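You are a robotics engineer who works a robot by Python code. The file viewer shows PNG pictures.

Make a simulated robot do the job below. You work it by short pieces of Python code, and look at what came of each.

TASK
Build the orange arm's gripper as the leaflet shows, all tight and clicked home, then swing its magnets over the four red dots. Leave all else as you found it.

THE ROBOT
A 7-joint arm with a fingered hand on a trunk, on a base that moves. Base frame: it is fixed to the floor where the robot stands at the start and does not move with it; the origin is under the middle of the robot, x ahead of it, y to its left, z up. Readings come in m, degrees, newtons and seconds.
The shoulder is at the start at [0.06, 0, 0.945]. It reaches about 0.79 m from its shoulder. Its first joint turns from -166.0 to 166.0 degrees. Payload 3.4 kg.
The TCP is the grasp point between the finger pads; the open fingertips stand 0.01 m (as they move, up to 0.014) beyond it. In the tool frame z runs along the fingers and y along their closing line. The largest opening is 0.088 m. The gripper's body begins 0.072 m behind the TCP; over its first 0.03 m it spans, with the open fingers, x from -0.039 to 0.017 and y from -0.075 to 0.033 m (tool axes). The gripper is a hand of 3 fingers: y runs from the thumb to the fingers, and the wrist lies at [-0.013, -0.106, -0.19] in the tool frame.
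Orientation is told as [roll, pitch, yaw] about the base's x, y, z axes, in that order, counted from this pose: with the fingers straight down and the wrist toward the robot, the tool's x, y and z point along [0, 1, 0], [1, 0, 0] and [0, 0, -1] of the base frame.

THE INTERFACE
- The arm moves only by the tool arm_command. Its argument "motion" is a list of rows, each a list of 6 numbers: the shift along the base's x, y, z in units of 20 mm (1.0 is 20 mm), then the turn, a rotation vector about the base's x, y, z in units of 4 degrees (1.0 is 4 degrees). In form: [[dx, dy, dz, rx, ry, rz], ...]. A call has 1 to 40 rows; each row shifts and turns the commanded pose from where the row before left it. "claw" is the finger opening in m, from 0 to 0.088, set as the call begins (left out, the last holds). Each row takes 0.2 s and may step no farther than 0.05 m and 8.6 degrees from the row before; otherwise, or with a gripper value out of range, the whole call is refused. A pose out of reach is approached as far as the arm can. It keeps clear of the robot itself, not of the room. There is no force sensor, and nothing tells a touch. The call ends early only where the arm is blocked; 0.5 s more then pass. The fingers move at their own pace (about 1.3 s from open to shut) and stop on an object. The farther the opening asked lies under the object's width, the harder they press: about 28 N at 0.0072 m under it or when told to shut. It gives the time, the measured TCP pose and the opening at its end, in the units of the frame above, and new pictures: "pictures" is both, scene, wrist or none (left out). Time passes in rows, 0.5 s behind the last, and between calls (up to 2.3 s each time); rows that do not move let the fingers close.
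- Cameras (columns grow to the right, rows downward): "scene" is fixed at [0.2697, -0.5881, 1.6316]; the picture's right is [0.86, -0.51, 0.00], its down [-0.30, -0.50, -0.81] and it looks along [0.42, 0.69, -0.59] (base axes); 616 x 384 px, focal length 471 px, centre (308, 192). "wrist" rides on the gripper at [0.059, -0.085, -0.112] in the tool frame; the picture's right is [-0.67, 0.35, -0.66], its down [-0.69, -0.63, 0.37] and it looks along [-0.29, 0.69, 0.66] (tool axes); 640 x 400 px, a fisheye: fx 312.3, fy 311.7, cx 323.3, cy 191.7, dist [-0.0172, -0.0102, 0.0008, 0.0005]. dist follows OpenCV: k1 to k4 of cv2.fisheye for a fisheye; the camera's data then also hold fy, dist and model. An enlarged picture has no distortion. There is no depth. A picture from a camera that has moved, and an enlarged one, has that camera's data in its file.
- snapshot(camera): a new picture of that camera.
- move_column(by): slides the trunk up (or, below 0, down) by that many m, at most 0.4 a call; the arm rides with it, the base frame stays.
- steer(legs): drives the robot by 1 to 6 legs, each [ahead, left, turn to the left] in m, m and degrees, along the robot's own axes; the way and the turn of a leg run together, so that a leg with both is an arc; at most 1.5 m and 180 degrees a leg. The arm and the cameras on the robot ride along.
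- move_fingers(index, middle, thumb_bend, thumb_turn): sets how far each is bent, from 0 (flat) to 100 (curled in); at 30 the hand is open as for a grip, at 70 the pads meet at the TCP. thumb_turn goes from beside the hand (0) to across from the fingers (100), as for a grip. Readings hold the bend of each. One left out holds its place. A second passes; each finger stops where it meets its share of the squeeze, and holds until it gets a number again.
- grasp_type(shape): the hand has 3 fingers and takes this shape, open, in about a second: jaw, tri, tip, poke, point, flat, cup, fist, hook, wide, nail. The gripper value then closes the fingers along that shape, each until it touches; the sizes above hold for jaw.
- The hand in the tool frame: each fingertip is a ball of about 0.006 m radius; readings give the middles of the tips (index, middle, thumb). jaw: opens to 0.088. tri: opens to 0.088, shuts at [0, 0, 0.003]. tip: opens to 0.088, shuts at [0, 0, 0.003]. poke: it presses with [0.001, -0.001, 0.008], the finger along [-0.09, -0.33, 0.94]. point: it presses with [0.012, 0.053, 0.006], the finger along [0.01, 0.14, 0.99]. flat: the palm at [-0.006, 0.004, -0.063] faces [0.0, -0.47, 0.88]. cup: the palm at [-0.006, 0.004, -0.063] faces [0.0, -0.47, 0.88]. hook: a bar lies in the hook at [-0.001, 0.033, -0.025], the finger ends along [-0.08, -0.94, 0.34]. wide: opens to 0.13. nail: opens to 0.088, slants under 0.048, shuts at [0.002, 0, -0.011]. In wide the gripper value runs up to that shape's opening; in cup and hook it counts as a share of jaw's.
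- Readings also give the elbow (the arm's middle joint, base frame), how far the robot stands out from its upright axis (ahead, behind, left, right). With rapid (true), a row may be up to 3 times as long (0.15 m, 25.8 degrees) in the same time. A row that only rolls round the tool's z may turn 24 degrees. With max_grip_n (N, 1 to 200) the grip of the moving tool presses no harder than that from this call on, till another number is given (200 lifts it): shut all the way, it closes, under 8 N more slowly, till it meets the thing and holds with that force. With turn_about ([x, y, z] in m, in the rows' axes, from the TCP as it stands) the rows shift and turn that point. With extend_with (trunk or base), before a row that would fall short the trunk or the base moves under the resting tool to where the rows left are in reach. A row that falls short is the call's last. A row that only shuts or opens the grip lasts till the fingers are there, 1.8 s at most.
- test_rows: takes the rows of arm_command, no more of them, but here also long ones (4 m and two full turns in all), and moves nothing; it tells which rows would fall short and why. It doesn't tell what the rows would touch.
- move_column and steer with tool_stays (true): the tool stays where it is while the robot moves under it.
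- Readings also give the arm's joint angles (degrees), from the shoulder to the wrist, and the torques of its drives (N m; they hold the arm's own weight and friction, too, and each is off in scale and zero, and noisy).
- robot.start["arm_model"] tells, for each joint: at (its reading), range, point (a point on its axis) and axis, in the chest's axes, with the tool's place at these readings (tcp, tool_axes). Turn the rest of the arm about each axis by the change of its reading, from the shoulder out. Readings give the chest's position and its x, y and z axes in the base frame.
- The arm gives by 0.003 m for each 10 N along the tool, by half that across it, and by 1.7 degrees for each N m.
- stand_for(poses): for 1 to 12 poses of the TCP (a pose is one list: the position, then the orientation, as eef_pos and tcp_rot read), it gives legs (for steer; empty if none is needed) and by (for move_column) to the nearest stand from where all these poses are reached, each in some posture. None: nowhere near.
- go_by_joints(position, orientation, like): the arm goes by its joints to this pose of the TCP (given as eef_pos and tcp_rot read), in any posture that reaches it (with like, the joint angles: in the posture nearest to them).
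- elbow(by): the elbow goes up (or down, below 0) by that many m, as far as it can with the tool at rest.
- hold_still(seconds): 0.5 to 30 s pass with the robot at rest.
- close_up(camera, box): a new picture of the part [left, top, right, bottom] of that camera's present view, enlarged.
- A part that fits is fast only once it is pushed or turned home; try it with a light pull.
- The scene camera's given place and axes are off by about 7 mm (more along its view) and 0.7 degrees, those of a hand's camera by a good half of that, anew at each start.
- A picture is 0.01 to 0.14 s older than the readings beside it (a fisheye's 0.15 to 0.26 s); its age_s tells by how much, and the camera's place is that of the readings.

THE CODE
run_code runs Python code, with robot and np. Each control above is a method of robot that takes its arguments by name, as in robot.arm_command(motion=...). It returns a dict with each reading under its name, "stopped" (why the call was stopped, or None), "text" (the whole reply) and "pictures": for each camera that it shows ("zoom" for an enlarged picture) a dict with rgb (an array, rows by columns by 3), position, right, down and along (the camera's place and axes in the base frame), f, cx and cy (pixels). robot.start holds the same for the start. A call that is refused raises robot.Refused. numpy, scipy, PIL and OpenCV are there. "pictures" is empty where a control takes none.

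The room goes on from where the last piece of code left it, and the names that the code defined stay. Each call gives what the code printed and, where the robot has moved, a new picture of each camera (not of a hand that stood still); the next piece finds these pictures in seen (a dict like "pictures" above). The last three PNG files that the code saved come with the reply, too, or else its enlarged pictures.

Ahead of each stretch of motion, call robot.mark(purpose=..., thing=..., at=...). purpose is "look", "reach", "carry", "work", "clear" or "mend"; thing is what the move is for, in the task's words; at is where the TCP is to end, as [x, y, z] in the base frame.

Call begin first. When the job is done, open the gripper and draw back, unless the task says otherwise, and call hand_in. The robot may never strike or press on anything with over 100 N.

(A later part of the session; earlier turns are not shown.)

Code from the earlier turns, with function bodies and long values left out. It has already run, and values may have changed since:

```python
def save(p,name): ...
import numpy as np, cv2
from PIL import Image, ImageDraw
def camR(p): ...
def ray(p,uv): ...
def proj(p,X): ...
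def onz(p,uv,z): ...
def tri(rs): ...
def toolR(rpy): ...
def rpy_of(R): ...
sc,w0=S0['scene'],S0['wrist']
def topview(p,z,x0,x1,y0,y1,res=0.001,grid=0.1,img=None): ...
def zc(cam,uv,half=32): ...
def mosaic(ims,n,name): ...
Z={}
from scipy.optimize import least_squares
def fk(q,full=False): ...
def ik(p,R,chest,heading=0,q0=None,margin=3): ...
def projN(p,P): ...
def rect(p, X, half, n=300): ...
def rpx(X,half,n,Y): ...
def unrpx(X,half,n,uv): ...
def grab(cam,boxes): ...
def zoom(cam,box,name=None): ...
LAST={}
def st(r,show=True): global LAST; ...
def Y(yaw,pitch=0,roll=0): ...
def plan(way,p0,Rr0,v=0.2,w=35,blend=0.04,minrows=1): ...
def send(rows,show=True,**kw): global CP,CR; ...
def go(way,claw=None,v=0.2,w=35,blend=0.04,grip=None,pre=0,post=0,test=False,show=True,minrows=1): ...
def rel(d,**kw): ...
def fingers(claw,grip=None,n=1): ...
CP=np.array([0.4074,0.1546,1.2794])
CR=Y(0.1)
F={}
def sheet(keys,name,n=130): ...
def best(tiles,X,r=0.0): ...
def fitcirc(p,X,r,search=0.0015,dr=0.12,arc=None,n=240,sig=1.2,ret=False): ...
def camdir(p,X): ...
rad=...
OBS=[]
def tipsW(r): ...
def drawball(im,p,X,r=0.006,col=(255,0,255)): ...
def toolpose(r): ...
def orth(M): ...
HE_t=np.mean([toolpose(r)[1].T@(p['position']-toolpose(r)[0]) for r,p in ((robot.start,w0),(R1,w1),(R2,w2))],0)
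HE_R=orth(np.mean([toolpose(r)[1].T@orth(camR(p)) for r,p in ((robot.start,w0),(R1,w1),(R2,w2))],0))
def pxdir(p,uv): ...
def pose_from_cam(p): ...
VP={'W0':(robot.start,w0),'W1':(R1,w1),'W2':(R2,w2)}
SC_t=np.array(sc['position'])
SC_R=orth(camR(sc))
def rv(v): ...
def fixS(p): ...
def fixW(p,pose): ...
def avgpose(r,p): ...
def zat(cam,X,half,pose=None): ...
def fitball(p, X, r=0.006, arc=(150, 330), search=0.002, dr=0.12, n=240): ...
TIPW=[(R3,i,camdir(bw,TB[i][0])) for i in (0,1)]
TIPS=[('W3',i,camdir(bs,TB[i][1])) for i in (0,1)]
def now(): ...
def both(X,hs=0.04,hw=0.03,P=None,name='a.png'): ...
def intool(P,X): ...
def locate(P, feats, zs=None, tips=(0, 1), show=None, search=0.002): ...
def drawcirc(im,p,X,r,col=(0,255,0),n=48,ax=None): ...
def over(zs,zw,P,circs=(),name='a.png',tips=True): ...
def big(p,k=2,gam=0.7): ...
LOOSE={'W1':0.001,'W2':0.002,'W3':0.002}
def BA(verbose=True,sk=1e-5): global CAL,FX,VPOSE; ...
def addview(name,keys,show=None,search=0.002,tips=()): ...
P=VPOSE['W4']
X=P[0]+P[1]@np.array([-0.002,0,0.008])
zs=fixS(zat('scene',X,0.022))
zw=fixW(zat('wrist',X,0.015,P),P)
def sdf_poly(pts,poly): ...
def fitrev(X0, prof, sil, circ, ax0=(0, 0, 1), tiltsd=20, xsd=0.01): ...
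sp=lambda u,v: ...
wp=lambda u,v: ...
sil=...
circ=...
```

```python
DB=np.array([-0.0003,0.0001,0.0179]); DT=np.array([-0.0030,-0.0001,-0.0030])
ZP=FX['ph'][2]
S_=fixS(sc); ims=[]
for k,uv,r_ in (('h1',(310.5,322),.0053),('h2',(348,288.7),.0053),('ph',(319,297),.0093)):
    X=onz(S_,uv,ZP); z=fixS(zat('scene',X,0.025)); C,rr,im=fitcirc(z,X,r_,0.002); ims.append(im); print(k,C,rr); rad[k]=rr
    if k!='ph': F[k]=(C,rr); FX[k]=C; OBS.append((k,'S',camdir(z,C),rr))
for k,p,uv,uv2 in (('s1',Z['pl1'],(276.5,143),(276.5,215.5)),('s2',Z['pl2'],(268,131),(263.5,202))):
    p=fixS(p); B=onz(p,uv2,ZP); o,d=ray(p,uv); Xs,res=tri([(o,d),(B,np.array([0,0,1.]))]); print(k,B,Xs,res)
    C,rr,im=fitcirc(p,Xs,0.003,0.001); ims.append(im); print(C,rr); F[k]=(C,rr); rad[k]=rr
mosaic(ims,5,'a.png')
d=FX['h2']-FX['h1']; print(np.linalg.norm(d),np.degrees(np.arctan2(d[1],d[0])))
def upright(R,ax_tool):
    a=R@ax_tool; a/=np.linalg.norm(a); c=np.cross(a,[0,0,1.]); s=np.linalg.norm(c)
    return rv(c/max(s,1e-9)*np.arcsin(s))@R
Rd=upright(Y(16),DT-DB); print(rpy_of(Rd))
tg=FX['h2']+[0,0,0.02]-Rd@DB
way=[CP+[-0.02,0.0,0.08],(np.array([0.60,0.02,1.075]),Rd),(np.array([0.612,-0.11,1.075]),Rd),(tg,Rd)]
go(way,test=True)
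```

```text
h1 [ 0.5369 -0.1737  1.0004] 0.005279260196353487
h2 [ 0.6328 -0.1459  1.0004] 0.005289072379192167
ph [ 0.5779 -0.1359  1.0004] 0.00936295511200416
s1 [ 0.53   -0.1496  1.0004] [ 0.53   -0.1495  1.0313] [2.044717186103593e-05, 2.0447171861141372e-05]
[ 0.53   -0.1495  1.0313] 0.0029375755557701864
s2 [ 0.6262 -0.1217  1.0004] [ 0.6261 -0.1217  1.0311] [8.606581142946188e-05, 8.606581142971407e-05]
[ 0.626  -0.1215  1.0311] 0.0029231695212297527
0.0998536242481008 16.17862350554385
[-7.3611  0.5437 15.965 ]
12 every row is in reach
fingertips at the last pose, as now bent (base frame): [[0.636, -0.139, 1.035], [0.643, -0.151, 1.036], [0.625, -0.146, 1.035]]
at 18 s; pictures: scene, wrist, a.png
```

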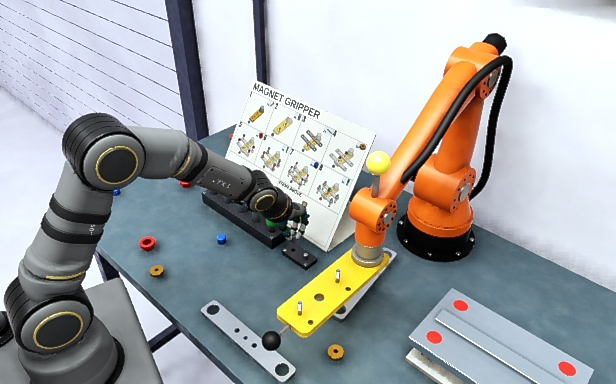

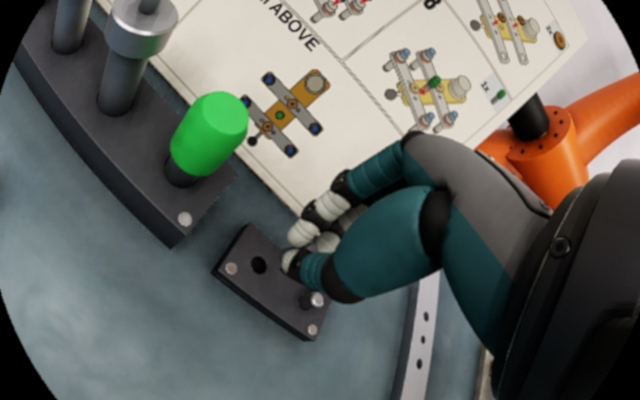

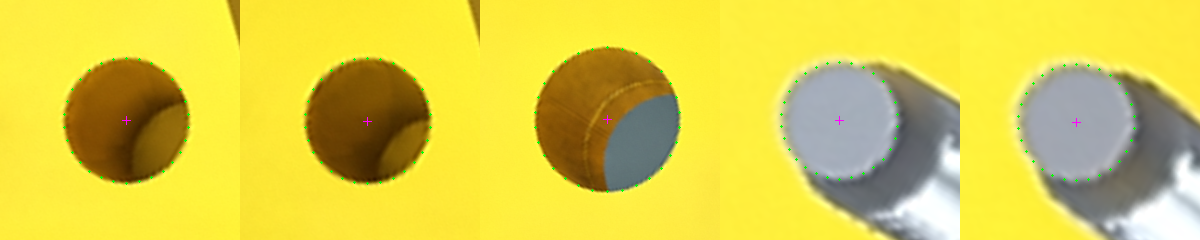

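```python
tg=FX['h2']+[0,0,0.014]-Rd@DB
way=[CP+[-0.025,0.0,0.075],(np.array([0.60,0.02,1.07]),Rd),(np.array([0.622,-0.146,1.075]),Rd),(tg+[0,0,0.015],Rd),(tg,Rd)]
r=go(way,post=2)
P=now(); X=P[0]+P[1]@DB
zs=fixS(zat('scene',X,0.035)); zw=fixW(zat('wrist',X,0.03,P),P)
over(zs,zw,P,[(FX['h2'],.0053),(X+[0,0,0.0012],.005,(255,0,0))],tips=False)
```

```text
t=20.9 pos [0.6324, -0.1434, 1.0335] rot [-7.4, 0.5, 15.9] gap 0.0034 stop None 
  q [8.4, 12.3, -18.3, 102.8, 37.5, 38.2, -68.0] tips [[0.0048, 0.0064, 0.0031], [-0.01, 0.0075, 0.0035], [0.0, -0.0103, 0.0029]] base [0.1177, 0.0028, -0.1] chest [0.121, 0.0003, 1.074]
  cmd [ 0.6321 -0.1433  1.0322] [-7.36  0.54 15.97] meas-cmd mm [ 0.3 -0.1  1.3]
at 21 s; pictures: scene, wrist, a.png
```

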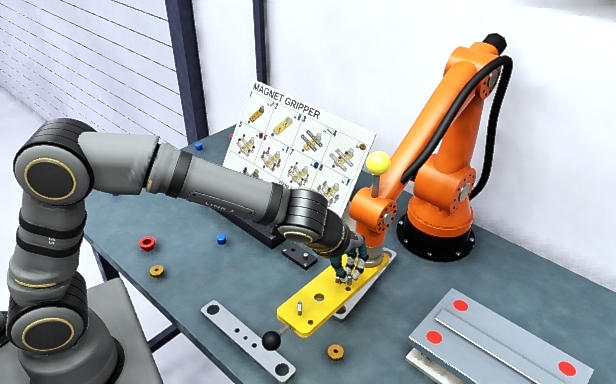

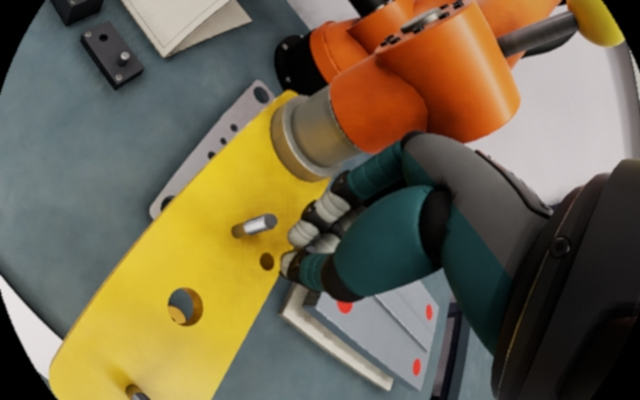

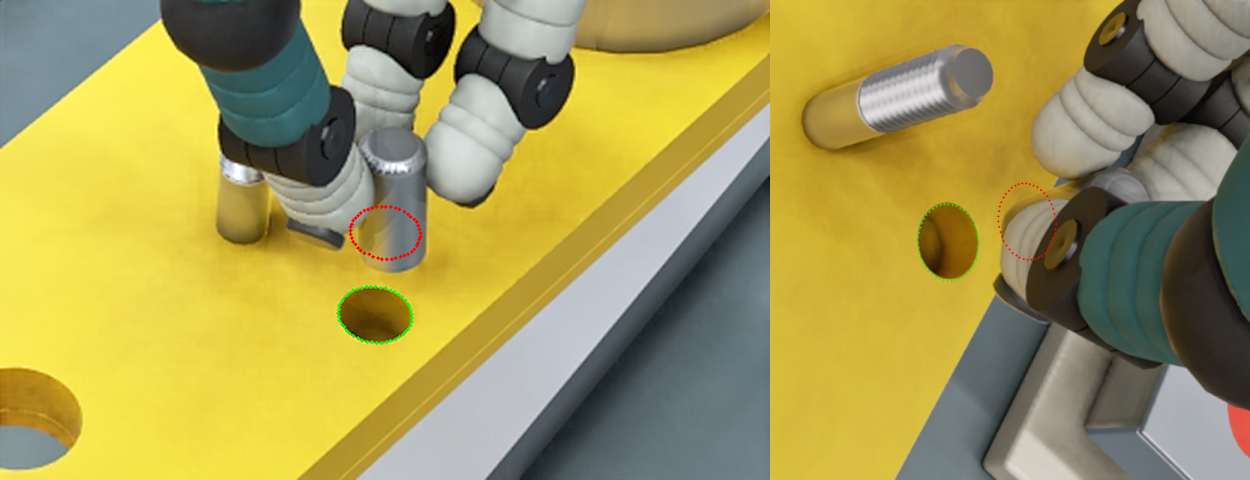

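```python
FX['s2']=F['s2'][0]; 
z=fixS(zat('scene',FX['h1'],0.02))
p=fixS(Z['pl2']); OBS.append(('s2','S',camdir(p,F['s2'][0]),.003))
addview('W5',['h2','ph','s2','hsL','hsR'],show='b.png',tips=(1,))
BA()
P=VPOSE['W5']; X=P[0]+P[1]@np.array([-0.002,0,0.010])
def pickview(X,P,hs=0.02,hw=0.016,name='a.png'):
    global zs,zw
    zs=fixS(zat('scene',X,hs)); zw=fixW(zat('wrist',X,hw,P),P)
    Image.fromarray(np.hstack([big(zs,2)[:,300:1000],cv2.resize(big(zw,1),(768,768),interpolation=cv2.INTER_CUBIC)])).save(name)
pickview(X,P)
```

```text
cost 29.9 scene dt [-1.7354 -7.4168 11.4926] dr [-0.7304  0.5824 -0.4183] 
he dt [-2.5274  3.0237 -2.9988] dr [-0.1964  0.0823  0.0346] sd [0.3169 0.3647 0.3761]
[]
W0 vs readings [ 0.2 -0.1 -0. ]; W1 vs readings [-1.  -0.2  0.2]; W2 vs readings [-0.9  0.2 -1. ]; W3 vs readings [0.7 0.5 1. ]; W4 vs readings [ 0.1  0.1 -0.1]; W5 vs readings [-0.1  0.   0. ]; 
{'b1L': [0.4353, 0.0391, 0.8723], 'b1R': [0.4913, -0.153, 0.8725], 'dw1': [0.6637, 0.1079, 0.8849], 'dw2': [0.6748, 0.0694, 0.885], 'h1': [0.5384, -0.172, 0.9975], 'h2': [0.6332, -0.1458, 1.0001], 'hsL': [0.6462, 0.1167, 0.8737], 'hsR': [0.665, 0.0523, 0.8737], 'nutA': [0.3691, 0.2045, 0.8749], 'nutB': [0.5957, -0.1726, 0.8748], 'ph': [0.5781, -0.1358, 1.0003], 'redA': [0.3758, 0.3005, 0.8796], 'redB': [0.5403, 0.4983, 0.8792], 'rsL': [0.5588, 0.3989, 0.8934], 'rsR': [0.6306, 0.1523, 0.8935], 's2': [0.6262, -0.1218, 1.0312]}
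at 21 s; pictures: b.png, a.png
```

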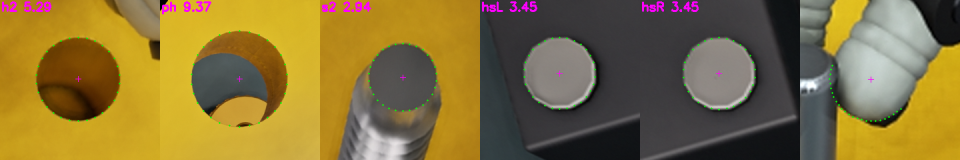

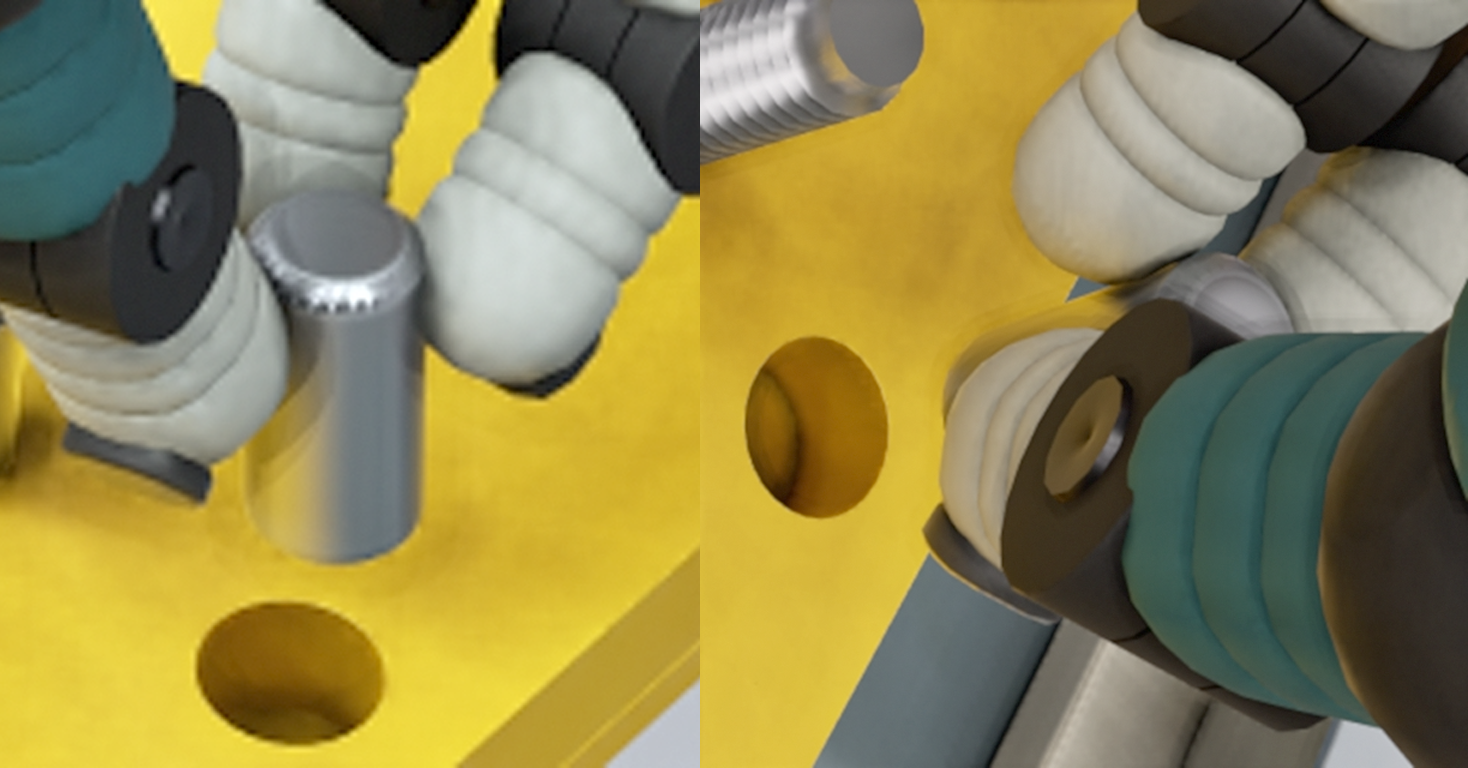

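```python
sil=[sp(245,460),sp(246,500),sp(270,540),sp(335,563),sp(390,551),sp(419,515),sp(422,440),sp(424,360),sp(423,245),sp(395,206),sp(335,189),sp(275,203),sp(248,240),
     wp(936,400),wp(940,350),wp(975,318),wp(1040,301),wp(1110,285),wp(1170,268),wp(1215,253),wp(1255,272),wp(1287,312)]
circ=[sp(338,279)+(0.00377,0),sp(404,235)+(0.00377,0),sp(271,233)+(0.00377,0),wp(1200,308)+(0.00377,0),wp(1232,277)+(0.00377,0)]
for L in (0.020,0.021,0.022):
    prof=[(0.0038,-L),(0.005,-L+0.0012),(0.005,-0.0012),(0.0038,0)]
    Xt,ax=fitrev(P[0]+P[1]@np.array([-0.003,0,-0.002]),prof,sil,circ)
    print(L,Xt,ax,'tool top',intool(P,Xt)*1000,'bottom',intool(P,Xt-ax*L)*1000,'rel hole',(Xt-ax*L-FX['h2'])*1000)
def blank(): Image.fromarray(np.zeros((8,8,3),'u1')).save('a.png')
```

```text
res mm [-0.23 -0.16  0.27  0.54  0.57  0.21 -0.07 -0.11 -0.19  0.1   0.15  0.22  0.03  0.27  0.6   0.32  0.1  -0.15 -0.2   0.07  0.08  0.31 -0.68 -0.11
 -0.06 -0.56 -0.17]
0.02 [ 0.6335 -0.1461  1.0349] [-0.0125  0.0549  0.9984] tool top [-3.4472 -0.1683 -1.0195] bottom [-1.9813 -0.0546 18.9264] rel hole [ 0.6    -1.43   14.8151]
 res mm [-0.14 -0.16  0.01  0.16  0.22 -0.01 -0.14 -0.13 -0.2  -0.04 -0.02  0.07 -0.05 -0.04  0.31  0.12  0.04 -0.11 -0.06  0.17 -0.03  0.09 -0.62 -0.08
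 -0.12 -0.31 -0.06]
0.021 [ 0.6333 -0.1463  1.0353] [-0.0329  0.0432  0.9985] tool top [-3.5587 -0.3984 -1.375 ] bottom [-1.9028  0.2022 19.551 ] rel hole [ 0.8422 -1.3634 14.1833]
 res mm [-0.09 -0.13 -0.17 -0.12 -0.03 -0.14 -0.17 -0.11 -0.18 -0.22 -0.3  -0.18 -0.19 -0.31  0.04 -0.05 -0.03 -0.09  0.03  0.25 -0.17 -0.18 -0.42 -0.02
 -0.22 -0.05  0.04]
0.022 [ 0.6331 -0.1463  1.0357] [-0.0498  0.0347  0.9982] tool top [-3.6247 -0.6232 -1.8502] bottom [-1.8148  0.4151 20.0506] rel hole [ 1.0362 -1.284  13.6746]
at 21 s; pictures: none, as the robot has not moved
```

```python
def aim(P,pt_tool,ax_tool,target,Rt=None):
    # commanded pose that brings a tool point to target with the held axis upright, given the measured pose P
    Rn=upright(P[1],ax_tool) if Rt is None else Rt
    pn=np.array(target)-Rn@pt_tool
    return CP+(pn-P[0]),Rn@P[1].T@CR
DB=np.array([-0.0019,0.0002,0.01955]); DT=np.array([-0.00356,-0.0004,-0.0014])
p,Rn=aim(P,DB,DT-DB,FX['h2'])
r=go([(p+[0,0,0.005],Rn),(p+[0,0,-0.005],Rn)],v=0.025,post=2,blend=0.003)
P=locate(now(),[(FX['ph'],.00937),(FX['s2'],.00294)])
print(r['joint torques'],P[0],(P[0]+P[1]@DB-FX['h2'])*1000)
X=P[0]+P[1]@DB
zs=fixS(zat('scene',X+[0,0,0.01],0.025)); zw=fixW(zat('wrist',X+[0,0,0.01],0.025,P),P)
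over(zs,zw,P,[(FX['h2'],.0053),(P[0]+P[1]@DT,.0038,(255,0,0))],tips=False)
```

```text
t=22.6 pos [0.6317, -0.1423, 1.0128] rot [-4.6, 1.4, 16.0] gap 0.0037 stop None 
  q [10.1, 15.6, -17.6, 102.1, 40.7, 39.5, -70.1] tips [[0.0048, 0.0061, 0.0041], [-0.01, 0.0075, 0.0035], [0.0003, -0.0105, 0.0023]] base [0.1177, 0.0028, -0.1] chest [0.121, 0.0004, 1.074]
  cmd [ 0.6319 -0.1428  1.0132] [-4.47  1.67 16.02] meas-cmd mm [-0.2  0.5 -0.4]
 locate dx mm [ 0.61 -0.59  0.28]
[0.12, -7.76, -0.58, -4.83, 0.18, -0.17, -0.02] [ 0.6327 -0.1432  1.0128] [ 0.21   -0.8655 -6.5876]
at 23 s; pictures: scene, wrist, a.png
```

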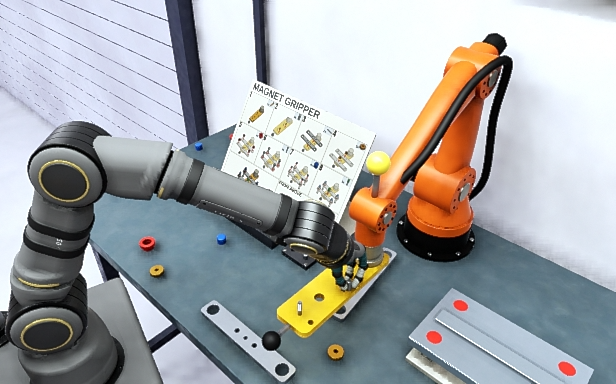

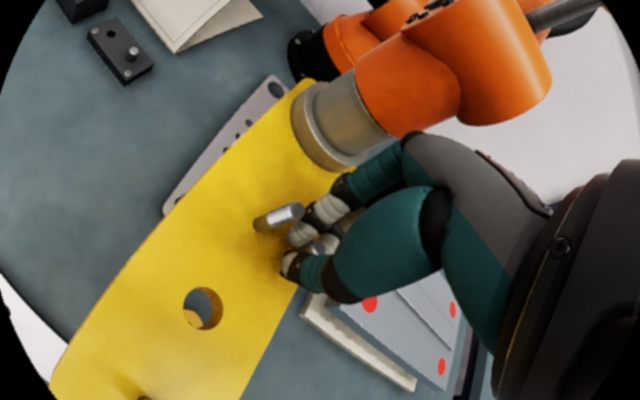

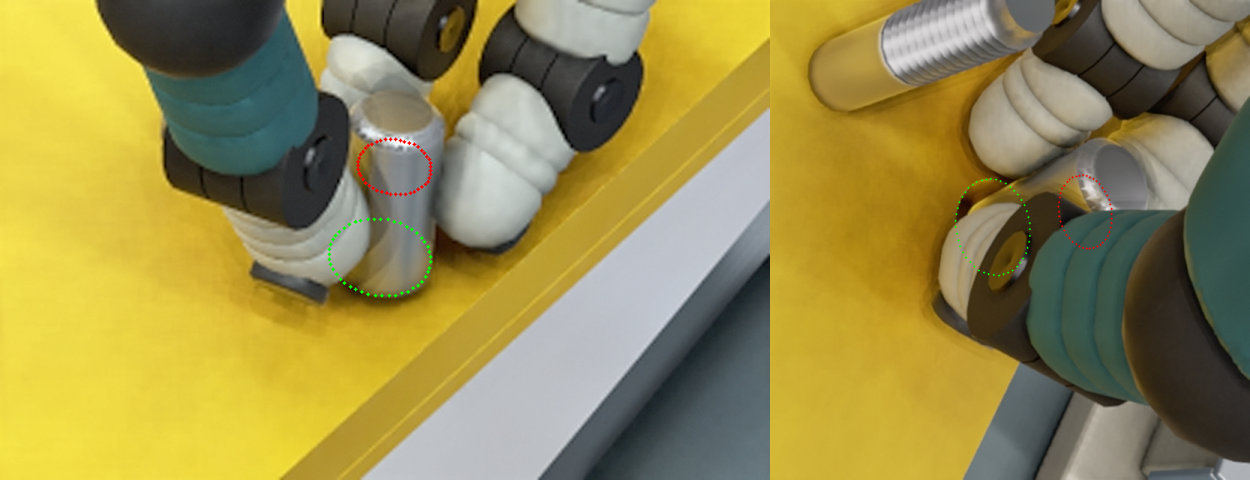

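```python
pickview(FX['h2']+[0,0,0.01],P,0.019,0.017)
print(projN(zs,FX['h2'])*2-[300,0])
```

```text
[305.3014 509.5181]
at 23 s; pictures: a.png
```

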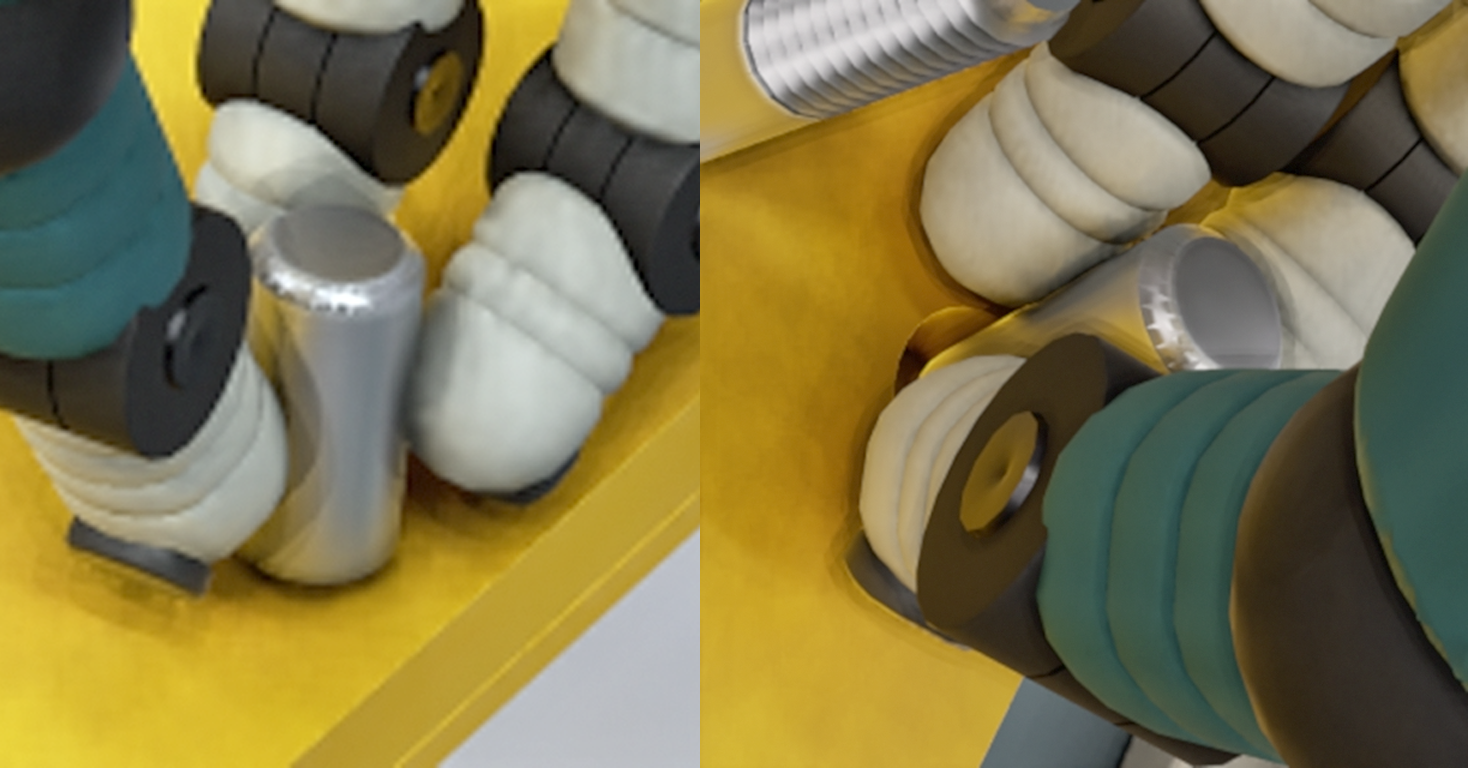

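```python
sil=[sp(425,275),sp(404,480),sp(401,535),sp(385,566),sp(355,581),sp(320,585),sp(280,578),sp(245,558),sp(290,208),sp(340,202),sp(400,228),
     wp(1180,225),wp(1140,243),wp(1060,285),wp(1000,318),wp(945,348),wp(921,375),wp(1281,330)]
circ=[sp(338,283)+(0.00377,0),sp(404,246)+(0.00377,0),sp(273,241)+(0.00377,0),wp(1172,290)+(0.00377,0),wp(1205,237)+(0.00377,0),wp(1277,320)+(0.00377,0),wp(1200,347)+(0.00377,0)]
for L in (0.021,0.022):
    prof=[(0.0038,-L),(0.005,-L+0.0012),(0.005,-0.0012),(0.0038,0)]
    Xt,ax=fitrev(P[0]+P[1]@np.array([-0.003,0,-0.008]),prof,sil,circ)
    print(L,Xt,ax,'tool top',intool(P,Xt)*1000,'bottom',intool(P,Xt-ax*L)*1000,'rel hole',(Xt-ax*L-FX['h2'])*1000)
over(zs,zw,P,[(FX['h2'],.0053),(Xt,.0038,(255,0,0)),(Xt-ax*0.0208,.005,(255,0,0))],tips=False)
```

```text
res mm [-0.05 -0.08  0.06  0.12  0.12 -0.05 -0.04  0.02  0.09 -0.03 -0.07 -0.09 -0.08  0.04  0.06  0.09 -0.06  0.03  0.   -0.1  -0.04 -0.07 -0.02 -0.13
 -0.31]
0.021 [ 0.6347 -0.1447  1.0202] [0.1183 0.1406 0.983 ] tool top [-2.5023  1.3338 -7.22  ] bottom [-2.961  -1.3169 13.607 ] rel hole [-0.9357 -1.791  -0.5397]
 res mm [ 0.09 -0.14 -0.05 -0.11 -0.16 -0.31 -0.27 -0.18 -0.19 -0.28 -0.27 -0.02  0.03 -0.01 -0.12 -0.21 -0.38 -0.22  0.08  0.02 -0.15  0.13  0.07 -0.4
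 -0.31]
0.022 [ 0.6345 -0.1447  1.0207] [0.0859 0.1225 0.9887] tool top [-2.5331  1.0424 -7.6816] bottom [-2.8196 -0.937  14.2273] rel hole [-0.6117 -1.6039 -1.1793]
at 23 s; pictures: a.png
```

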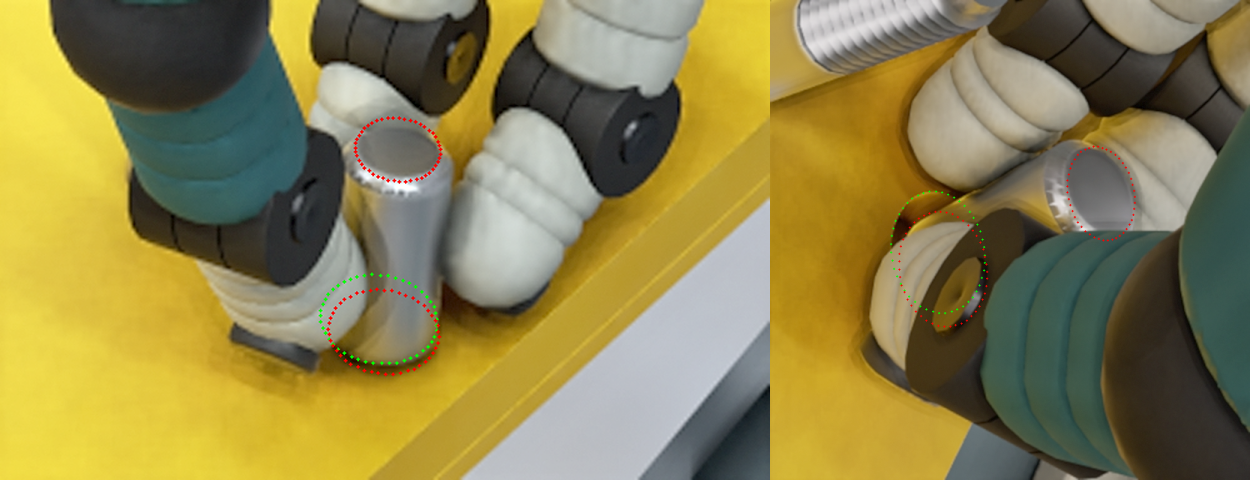

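```python
L=0.0205; prof=[(0.0038,-L),(0.005,-L+0.0012),(0.005,-0.0012),(0.0038,0)]
Xt,ax=fitrev(P[0]+P[1]@np.array([-0.003,0,-0.008]),prof,sil,circ)
DT=intool(P,Xt); DB=intool(P,Xt-ax*L)
robot.mark(purpose='mend',thing='first dowel',at=(FX['h2']+[0,0,0.012]).tolist())
p,Rn=aim(P,DB,DT-DB,FX['h2']+[0,0,0.003])
print(rpy_of(Rn),p-CP)
r=go([CP+[0,0,0.003],(p+[0,0,0.001],Rn),(p,Rn)],v=0.02,w=15,post=2,blend=0.003)
P=locate(now(),[(FX['ph'],.00937),(FX['s2'],.00294)])
print(P[0],(P[0]+P[1]@DB-FX['h2'])*1000)
pickview(FX['h2']+[0,0,0.011],P,0.019,0.017)
```

```text
res mm [-0.15 -0.03  0.15  0.25  0.27  0.1   0.08  0.13  0.23  0.1   0.02 -0.11 -0.14  0.05  0.14  0.23  0.08  0.15 -0.02 -0.18  0.05 -0.13 -0.05  0.
 -0.26]
[ 1.5925 -8.3964 15.6642] [-0.0007 -0.0001  0.0037]
t=24.5 pos [0.6315, -0.1435, 1.0158] rot [1.8, -8.4, 15.6] gap 0.0039 stop None 
  q [18.5, 15.0, -14.1, 106.2, 60.2, 42.5, -86.8] tips [[0.0048, 0.0061, 0.0041], [-0.01, 0.0075, 0.0035], [0.0003, -0.0105, 0.0023]] base [0.1177, 0.0028, -0.1] chest [0.1211, 0.0002, 1.074]
  cmd [ 0.6312 -0.1429  1.0169] [ 1.59 -8.4  15.66] meas-cmd mm [ 0.3 -0.6 -1.1]
 locate dx mm [ 0.28 -0.71  0.22]
[ 0.6319 -0.144   1.0166] [-0.1178 -0.6004  3.0776]
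at 25 s; pictures: scene, wrist, a.png
```

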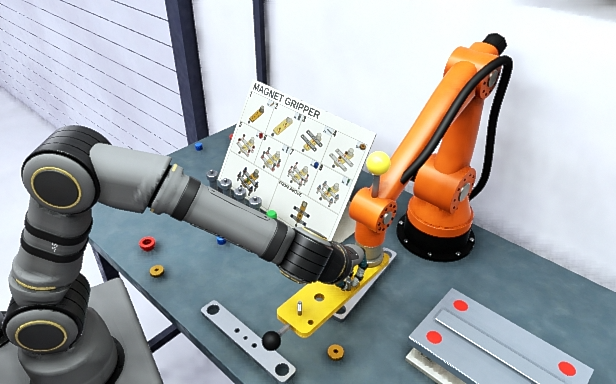

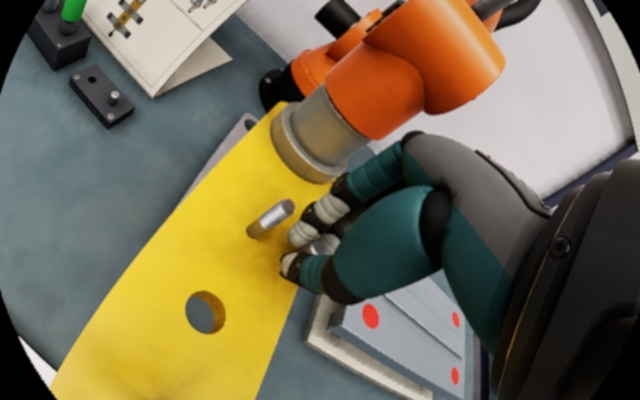

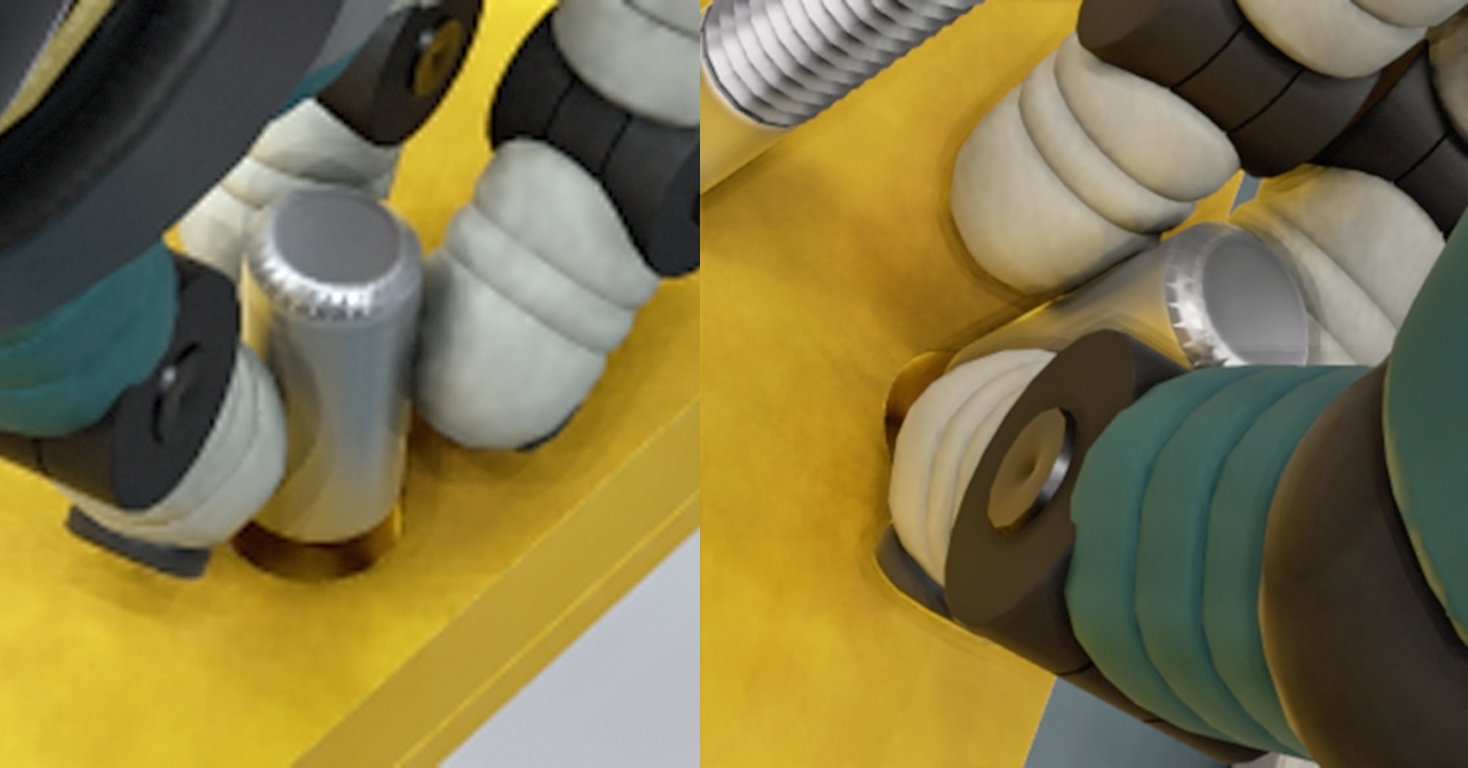

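```python
sil=[sp(421,265),sp(407,440),sp(401,490),sp(380,521),sp(345,539),sp(310,543),sp(275,535),sp(254,520),sp(243,255),sp(243,320),sp(290,190),sp(340,184),sp(400,212),
     wp(1207,223),wp(1168,241),wp(1085,284),wp(1025,316),wp(970,346),wp(947,372),wp(1309,328)]
circ=[sp(336,285)+(0.00377,0),sp(402,240)+(0.00377,0),sp(270,235)+(0.00377,0),wp(1200,290)+(0.00377,0),wp(1234,235)+(0.00377,0),wp(1305,320)+(0.00377,0),wp(1228,345)+(0.00377,0)]
for L in (0.020,0.021):
    prof=[(0.0038,-L),(0.005,-L+0.0012),(0.005,-0.0012),(0.0038,0)]
    Xt,ax=fitrev(P[0]+P[1]@np.array([-0.003,0,-0.008]),prof,sil,circ)
    print(L,Xt,ax,'tool top',intool(P,Xt)*1000,'bottom',intool(P,Xt-ax*L)*1000,'rel hole',(Xt-ax*L-FX['h2'])*1000)
z=fixS(zat('scene',FX['ph'],0.02)); print(fitcirc(z,FX['ph'],.00937,.001)[0]-FX['ph'])
over(zs,zw,P,[(FX['h2'],.0053),(Xt,.0038,(255,0,0)),(Xt-ax*0.0198,.005,(255,0,0))],tips=False)
```

```text
res mm [-0.27  0.14  0.16  0.12  0.2   0.29  0.28  0.08  0.15 -0.25  0.18  0.21 -0.02 -0.15 -0.22  0.1   0.31  0.47  0.37  0.22 -0.1  -0.17  0.04 -0.14
 -0.11  0.07 -0.16]
0.02 [ 0.633  -0.1467  1.0234] [0.0276 0.007  0.9996] tool top [-2.6333  1.3239 -6.7409] bottom [-3.2008 -2.1734 12.9427] rel hole [-0.7201 -0.99    3.3216]
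 res mm [-0.16  0.07  0.04 -0.05 -0.02  0.06  0.09 -0.05  0.05 -0.28 -0.    0.01 -0.11 -0.14 -0.13  0.01  0.08  0.11 -0.04  0.03 -0.17 -0.08 -0.07 -0.01
 -0.07 -0.15 -0.22]
0.021 [ 0.6328 -0.1468  1.0237] [-0.0072 -0.0145  0.9999] tool top [-2.6673  1.0863 -7.1049] bottom [-3.0292 -1.7683 13.6971] rel hole [-0.281  -0.6654  2.6402]
[ 0.     -0.0002  0.    ]
at 25 s; pictures: a.png
```

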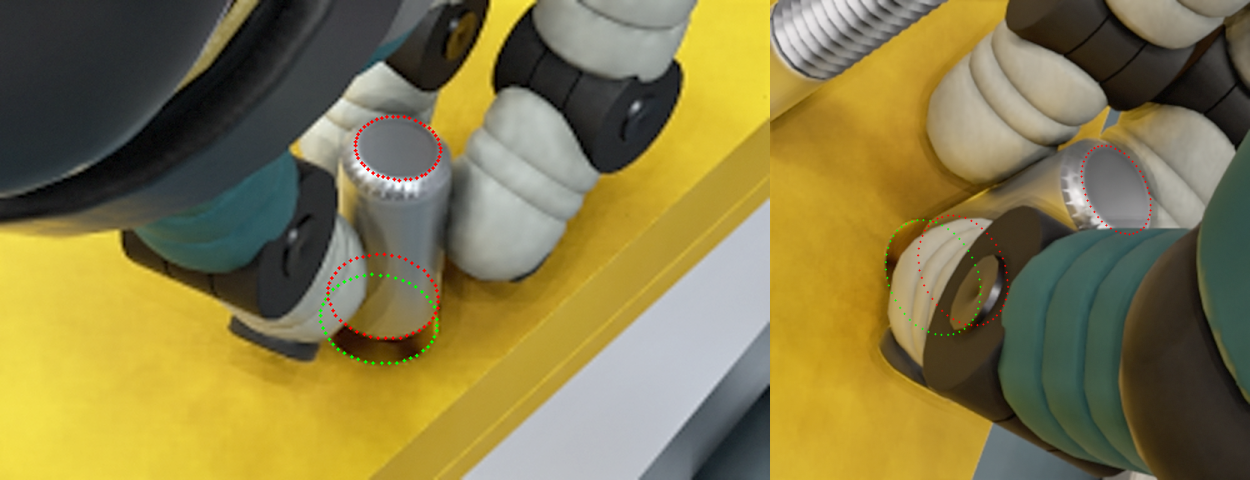

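```python
DT=intool(P,Xt); DB=intool(P,Xt-ax*L)
robot.mark(purpose='carry',thing='first dowel',at=(P[0]+[0,0,-0.005]).tolist())
r=go([CP+[0.0003,0.0007,-0.001],CP+[0.0003,0.0007,-0.005]],v=0.008,post=2,blend=0.0005)
P=locate(now(),[(FX['ph'],.00937),(FX['s2'],.00294)])
print(P[0],(P[0]+P[1]@DB-FX['h2'])*1000)
zs=fixS(zat('scene',FX['h2']+[0,0,0.01],0.022)); zw=fixW(zat('wrist',FX['h2']+[0,0,0.01],0.02,P),P)
over(zs,zw,P,[(FX['h2'],.0053),(P[0]+P[1]@DT,.0038,(255,0,0))],tips=False)
```

```text
t=26.2 pos [0.6311, -0.1443, 1.0107] rot [1.8, -8.3, 15.6] gap 0.0039 stop None 
  q [18.7, 15.6, -13.9, 106.3, 60.9, 42.1, -87.7] tips [[0.0048, 0.0061, 0.0041], [-0.01, 0.0075, 0.0035], [0.0003, -0.0105, 0.0023]] base [0.1177, 0.0028, -0.1] chest [0.1208, 0.0003, 1.074]
  cmd [ 0.6315 -0.1422  1.0119] [ 1.59 -8.4  15.66] meas-cmd mm [-0.4 -2.1 -1.2]
 locate dx mm [1.07 0.73 0.18]
[ 0.6324 -0.1438  1.0115] [ 0.1459 -0.4715 -2.5054]
at 26 s; pictures: scene, wrist, a.png
```

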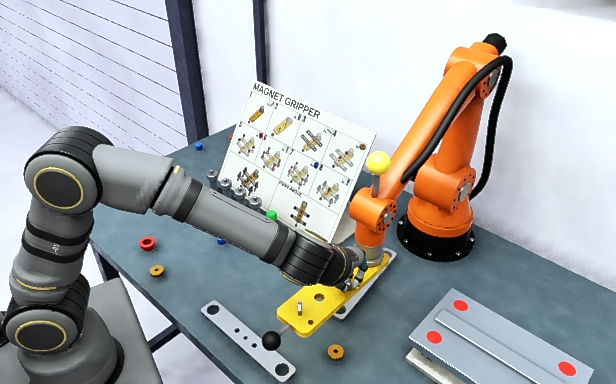

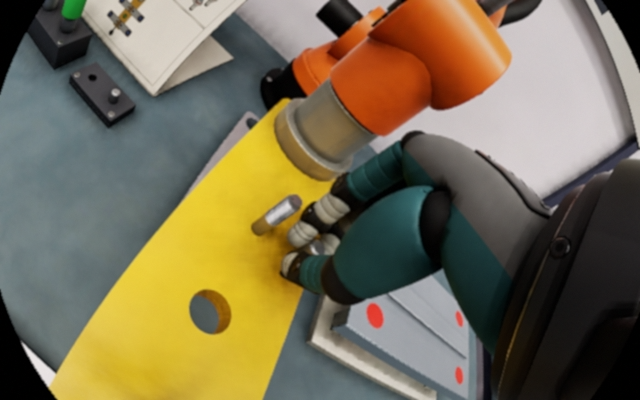

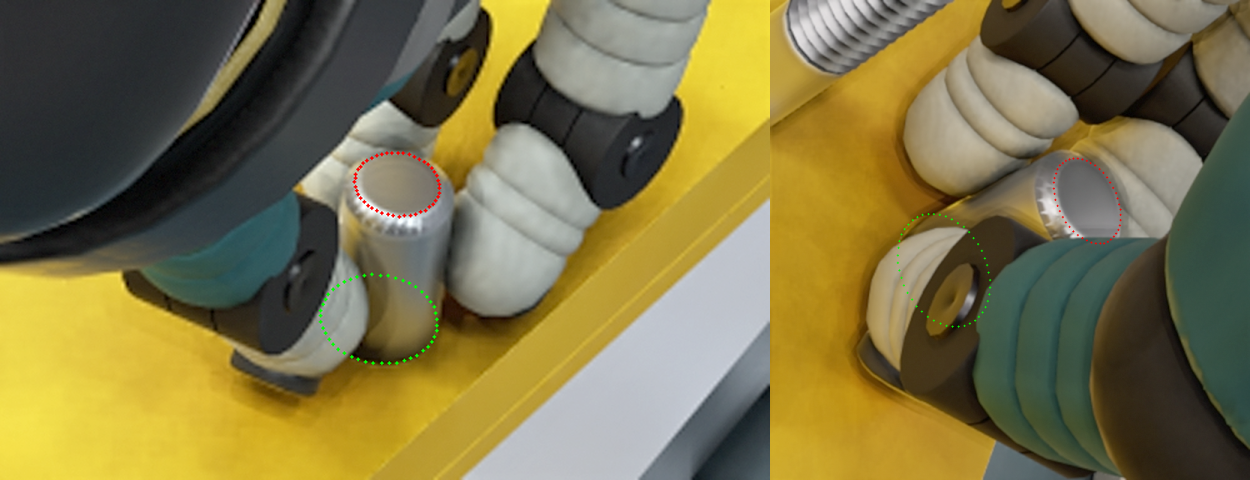

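```python
robot.mark(purpose='work',thing='first dowel',at=(FX['h2']+[0,0,0.03]).tolist())
r=go([CP+[0,0,0.004],(np.r_[CP[:2]+[0.001,0],1.034],Y(16))],claw=0.016,pre=3,v=0.04,w=15,post=2,blend=0.003)
P=locate(now(),[(FX['ph'],.00937),(FX['s2'],.00294)])
zs=fixS(zat('scene',FX['h2']+[0,0,0.012],0.025)); zw=fixW(zat('wrist',FX['h2']+[0,0,0.012],0.025,P),P)
def topz(z,XY,r,z0,z1,arc=None):
    # height of a circle on a known vertical axis
    res=[]
    C,rr,im=fitcirc(z,np.r_[XY[:2],(z0+z1)/2],r,search=(z1-z0)/2,dr=0.04,arc=arc)
    o,d=z['position'],C-z['position']; d/=np.linalg.norm(d)
    X,res=tri([(o,d),(np.r_[XY[:2],0],np.array([0,0,1.]))])
    t=(X[2]-o[2])/d[2]
    return X[2],2*res[0],rr,im
a=topz(zs,FX['h2'],.00377,1.010,1.020); print(a[:3])
over(zs,zw,P,[(FX['h2'],.0053),(np.r_[FX['h2'][:2],a[0]],.0038,(255,0,0))],tips=False)
```

```text
t=29.4 pos [0.6351, -0.1432, 1.0332] rot [0.1, -0.2, 15.8] gap 0.0169 stop None 
  q [12.8, 15.9, -17.1, 98.3, 43.0, 46.1, -68.9] tips [[0.0045, 0.0143, 0.0043], [-0.0098, 0.0145, 0.003], [0.0, -0.0145, 0.0026]] base [0.1177, 0.0028, -0.1] chest [0.1211, 0.0003, 1.074]
  cmd [ 0.6325 -0.1422  1.034 ] [ 0. -0. 16.] meas-cmd mm [ 2.6 -1.  -0.8]
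 locate dx mm [-1.15  0.5  -0.3 ]
(np.float64(1.0121639338934454), 1.4276325527790982e-06, np.float64(0.0036140761424716737))
at 29 s; pictures: scene, wrist, a.png
```

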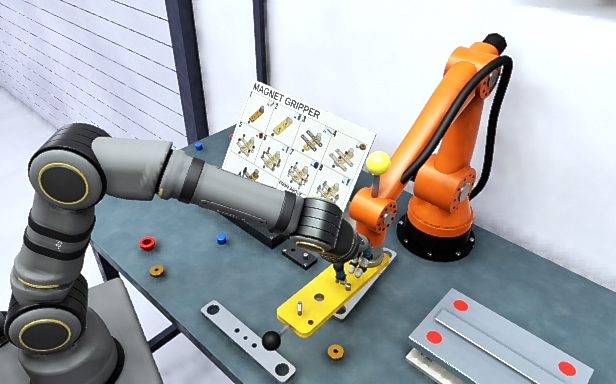

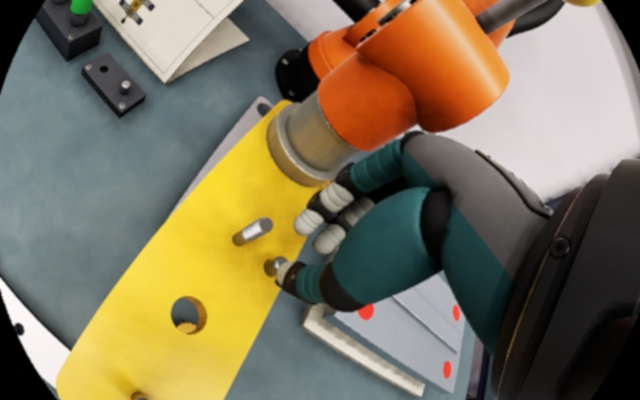

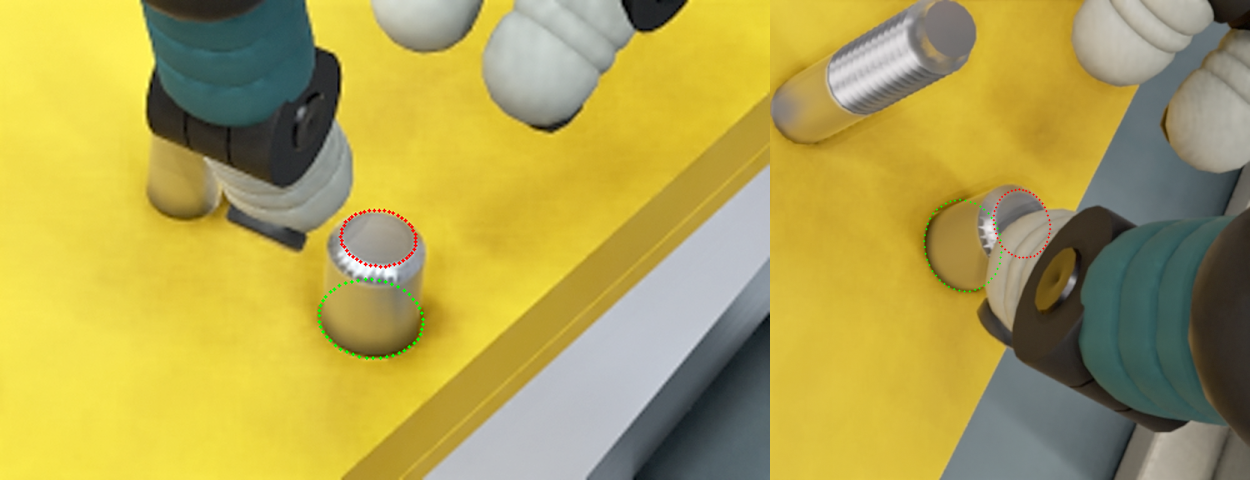

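```python
off=CP-P[0]
tp=np.r_[FX['h2'][:2],0]+Y(16)@np.array([0,0.0065,0])+np.r_[off[:2],0]
r=go([np.r_[tp[:2],1.027]],claw=0.0,v=0.03,post=1)
print(r['joint torques'])
r=go([np.r_[tp[:2],1.016]],v=0.02,post=2)
print(r['joint torques'])
P=now()
zs=fixS(zat('scene',FX['h2']+[0,0,0.012],0.025)); zw=fixW(zat('wrist',FX['h2']+[0,0,0.012],0.025,P),P)
over(zs,zw,P,[(FX['h2'],.0053),(np.r_[FX['h2'][:2],1.0121],.0038,(255,0,0))],tips=False)
```

```text
t=31.0 pos [0.6386, -0.1438, 1.0272] rot [0.1, -0.2, 15.8] gap 0.0 stop None 
  q [13.0, 17.3, -16.7, 97.8, 43.8, 45.5, -69.6] tips [[0.0048, 0.0025, 0.0027], [-0.0081, 0.0015, 0.0028], [-0.0006, -0.0044, 0.0023]] base [0.1177, 0.0028, -0.1] chest [0.1211, 0.0003, 1.074]
  cmd [ 0.6376 -0.1432  1.027 ] [ 0. -0. 16.] meas-cmd mm [ 1.  -0.6  0.2]
[0.03, -8.42, -0.4, -4.97, 0.32, -0.15, -0.03]
t=32.6 pos [0.6384, -0.1435, 1.0203] rot [0.0, -0.3, 15.8] gap 0.0 stop None 
  q [13.4, 17.9, -16.4, 98.2, 44.6, 44.7, -70.7] tips [[0.0048, 0.0025, 0.0027], [-0.0081, 0.0015, 0.0028], [-0.0006, -0.0044, 0.0023]] base [0.1177, 0.0028, -0.1] chest [0.1191, 0.0006, 1.075]
  cmd [ 0.6376 -0.1432  1.016 ] [ 0. -0. 16.] meas-cmd mm [ 0.8 -0.3  4.3]
[-0.21, -3.78, -0.35, -2.19, -0.39, -0.08, -0.06]
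at 33 s; pictures: scene, wrist, a.png
```

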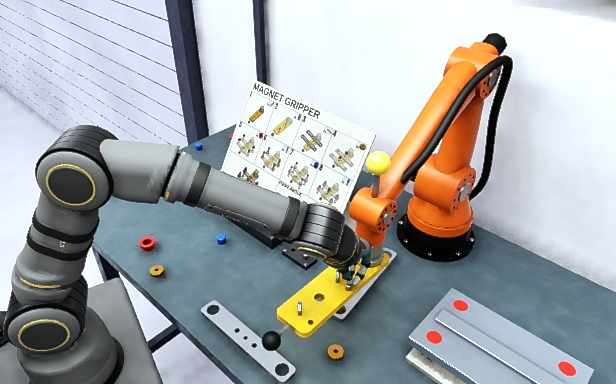

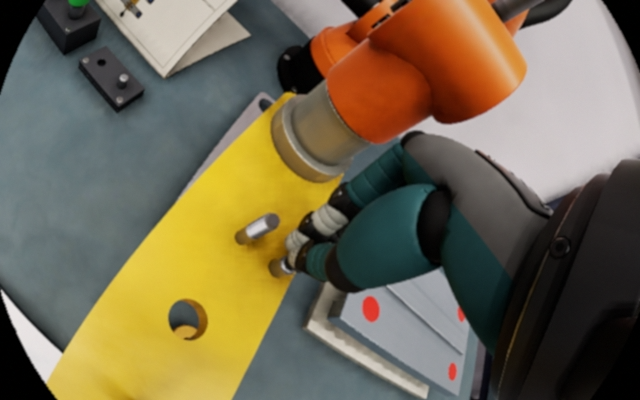

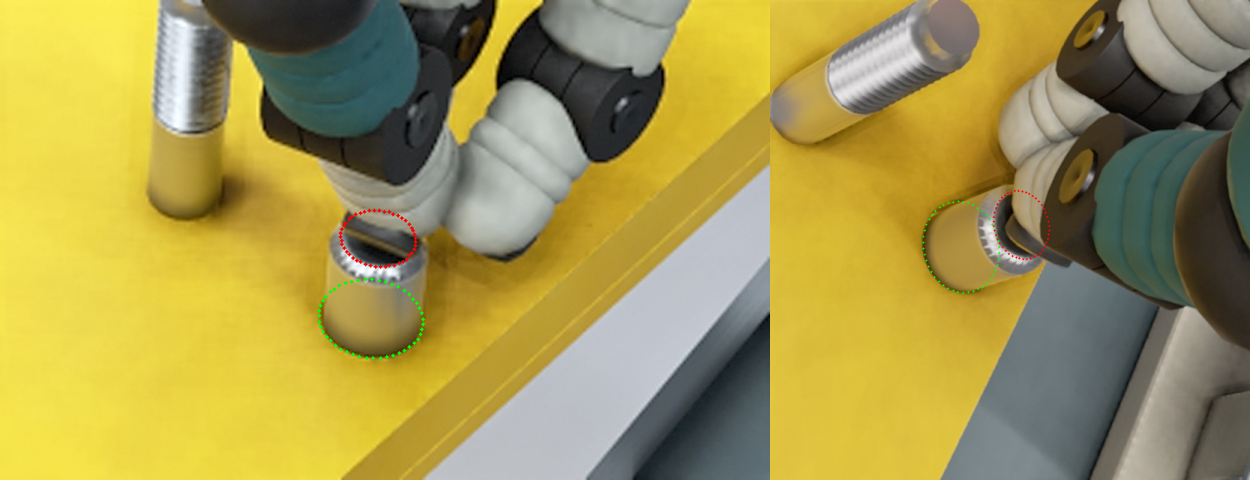

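```python
z=fixS(zat('scene',[0.537,-0.1737,1.0003],0.012))
C,rr,im=fitcirc(z,[0.5372,-0.1737,1.0002],0.0053,0.001); print(C,rr); H1=C
im=big(z,2)
o=[]
for dep,col in ((0.008,(255,0,0)),(0.009,(0,255,0)),(0.010,(0,0,255))):
    th=np.linspace(0,2*np.pi,60)[:,None]
    for uv in projN(z,C-[0,0,dep]+0.0053*(np.cos(th)*[1,0,0]+np.sin(th)*[0,1,0])): cv2.circle(im,(int(uv[0]*2+1),int(uv[1]*2+1)),1,col,-1)
Image.fromarray(im[150:650,350:900]).save('a.png')
# bar thickness and table height
S_=fixS(sc)
z=fixS(zat('scene',FX['b1R'],0.03)); Image.fromarray(big(z,2,1)).save('b.png'); ZB=z
```

```text
[ 0.5372 -0.1739  1.0002] 0.005292811393086173
at 33 s; pictures: a.png, b.png
```

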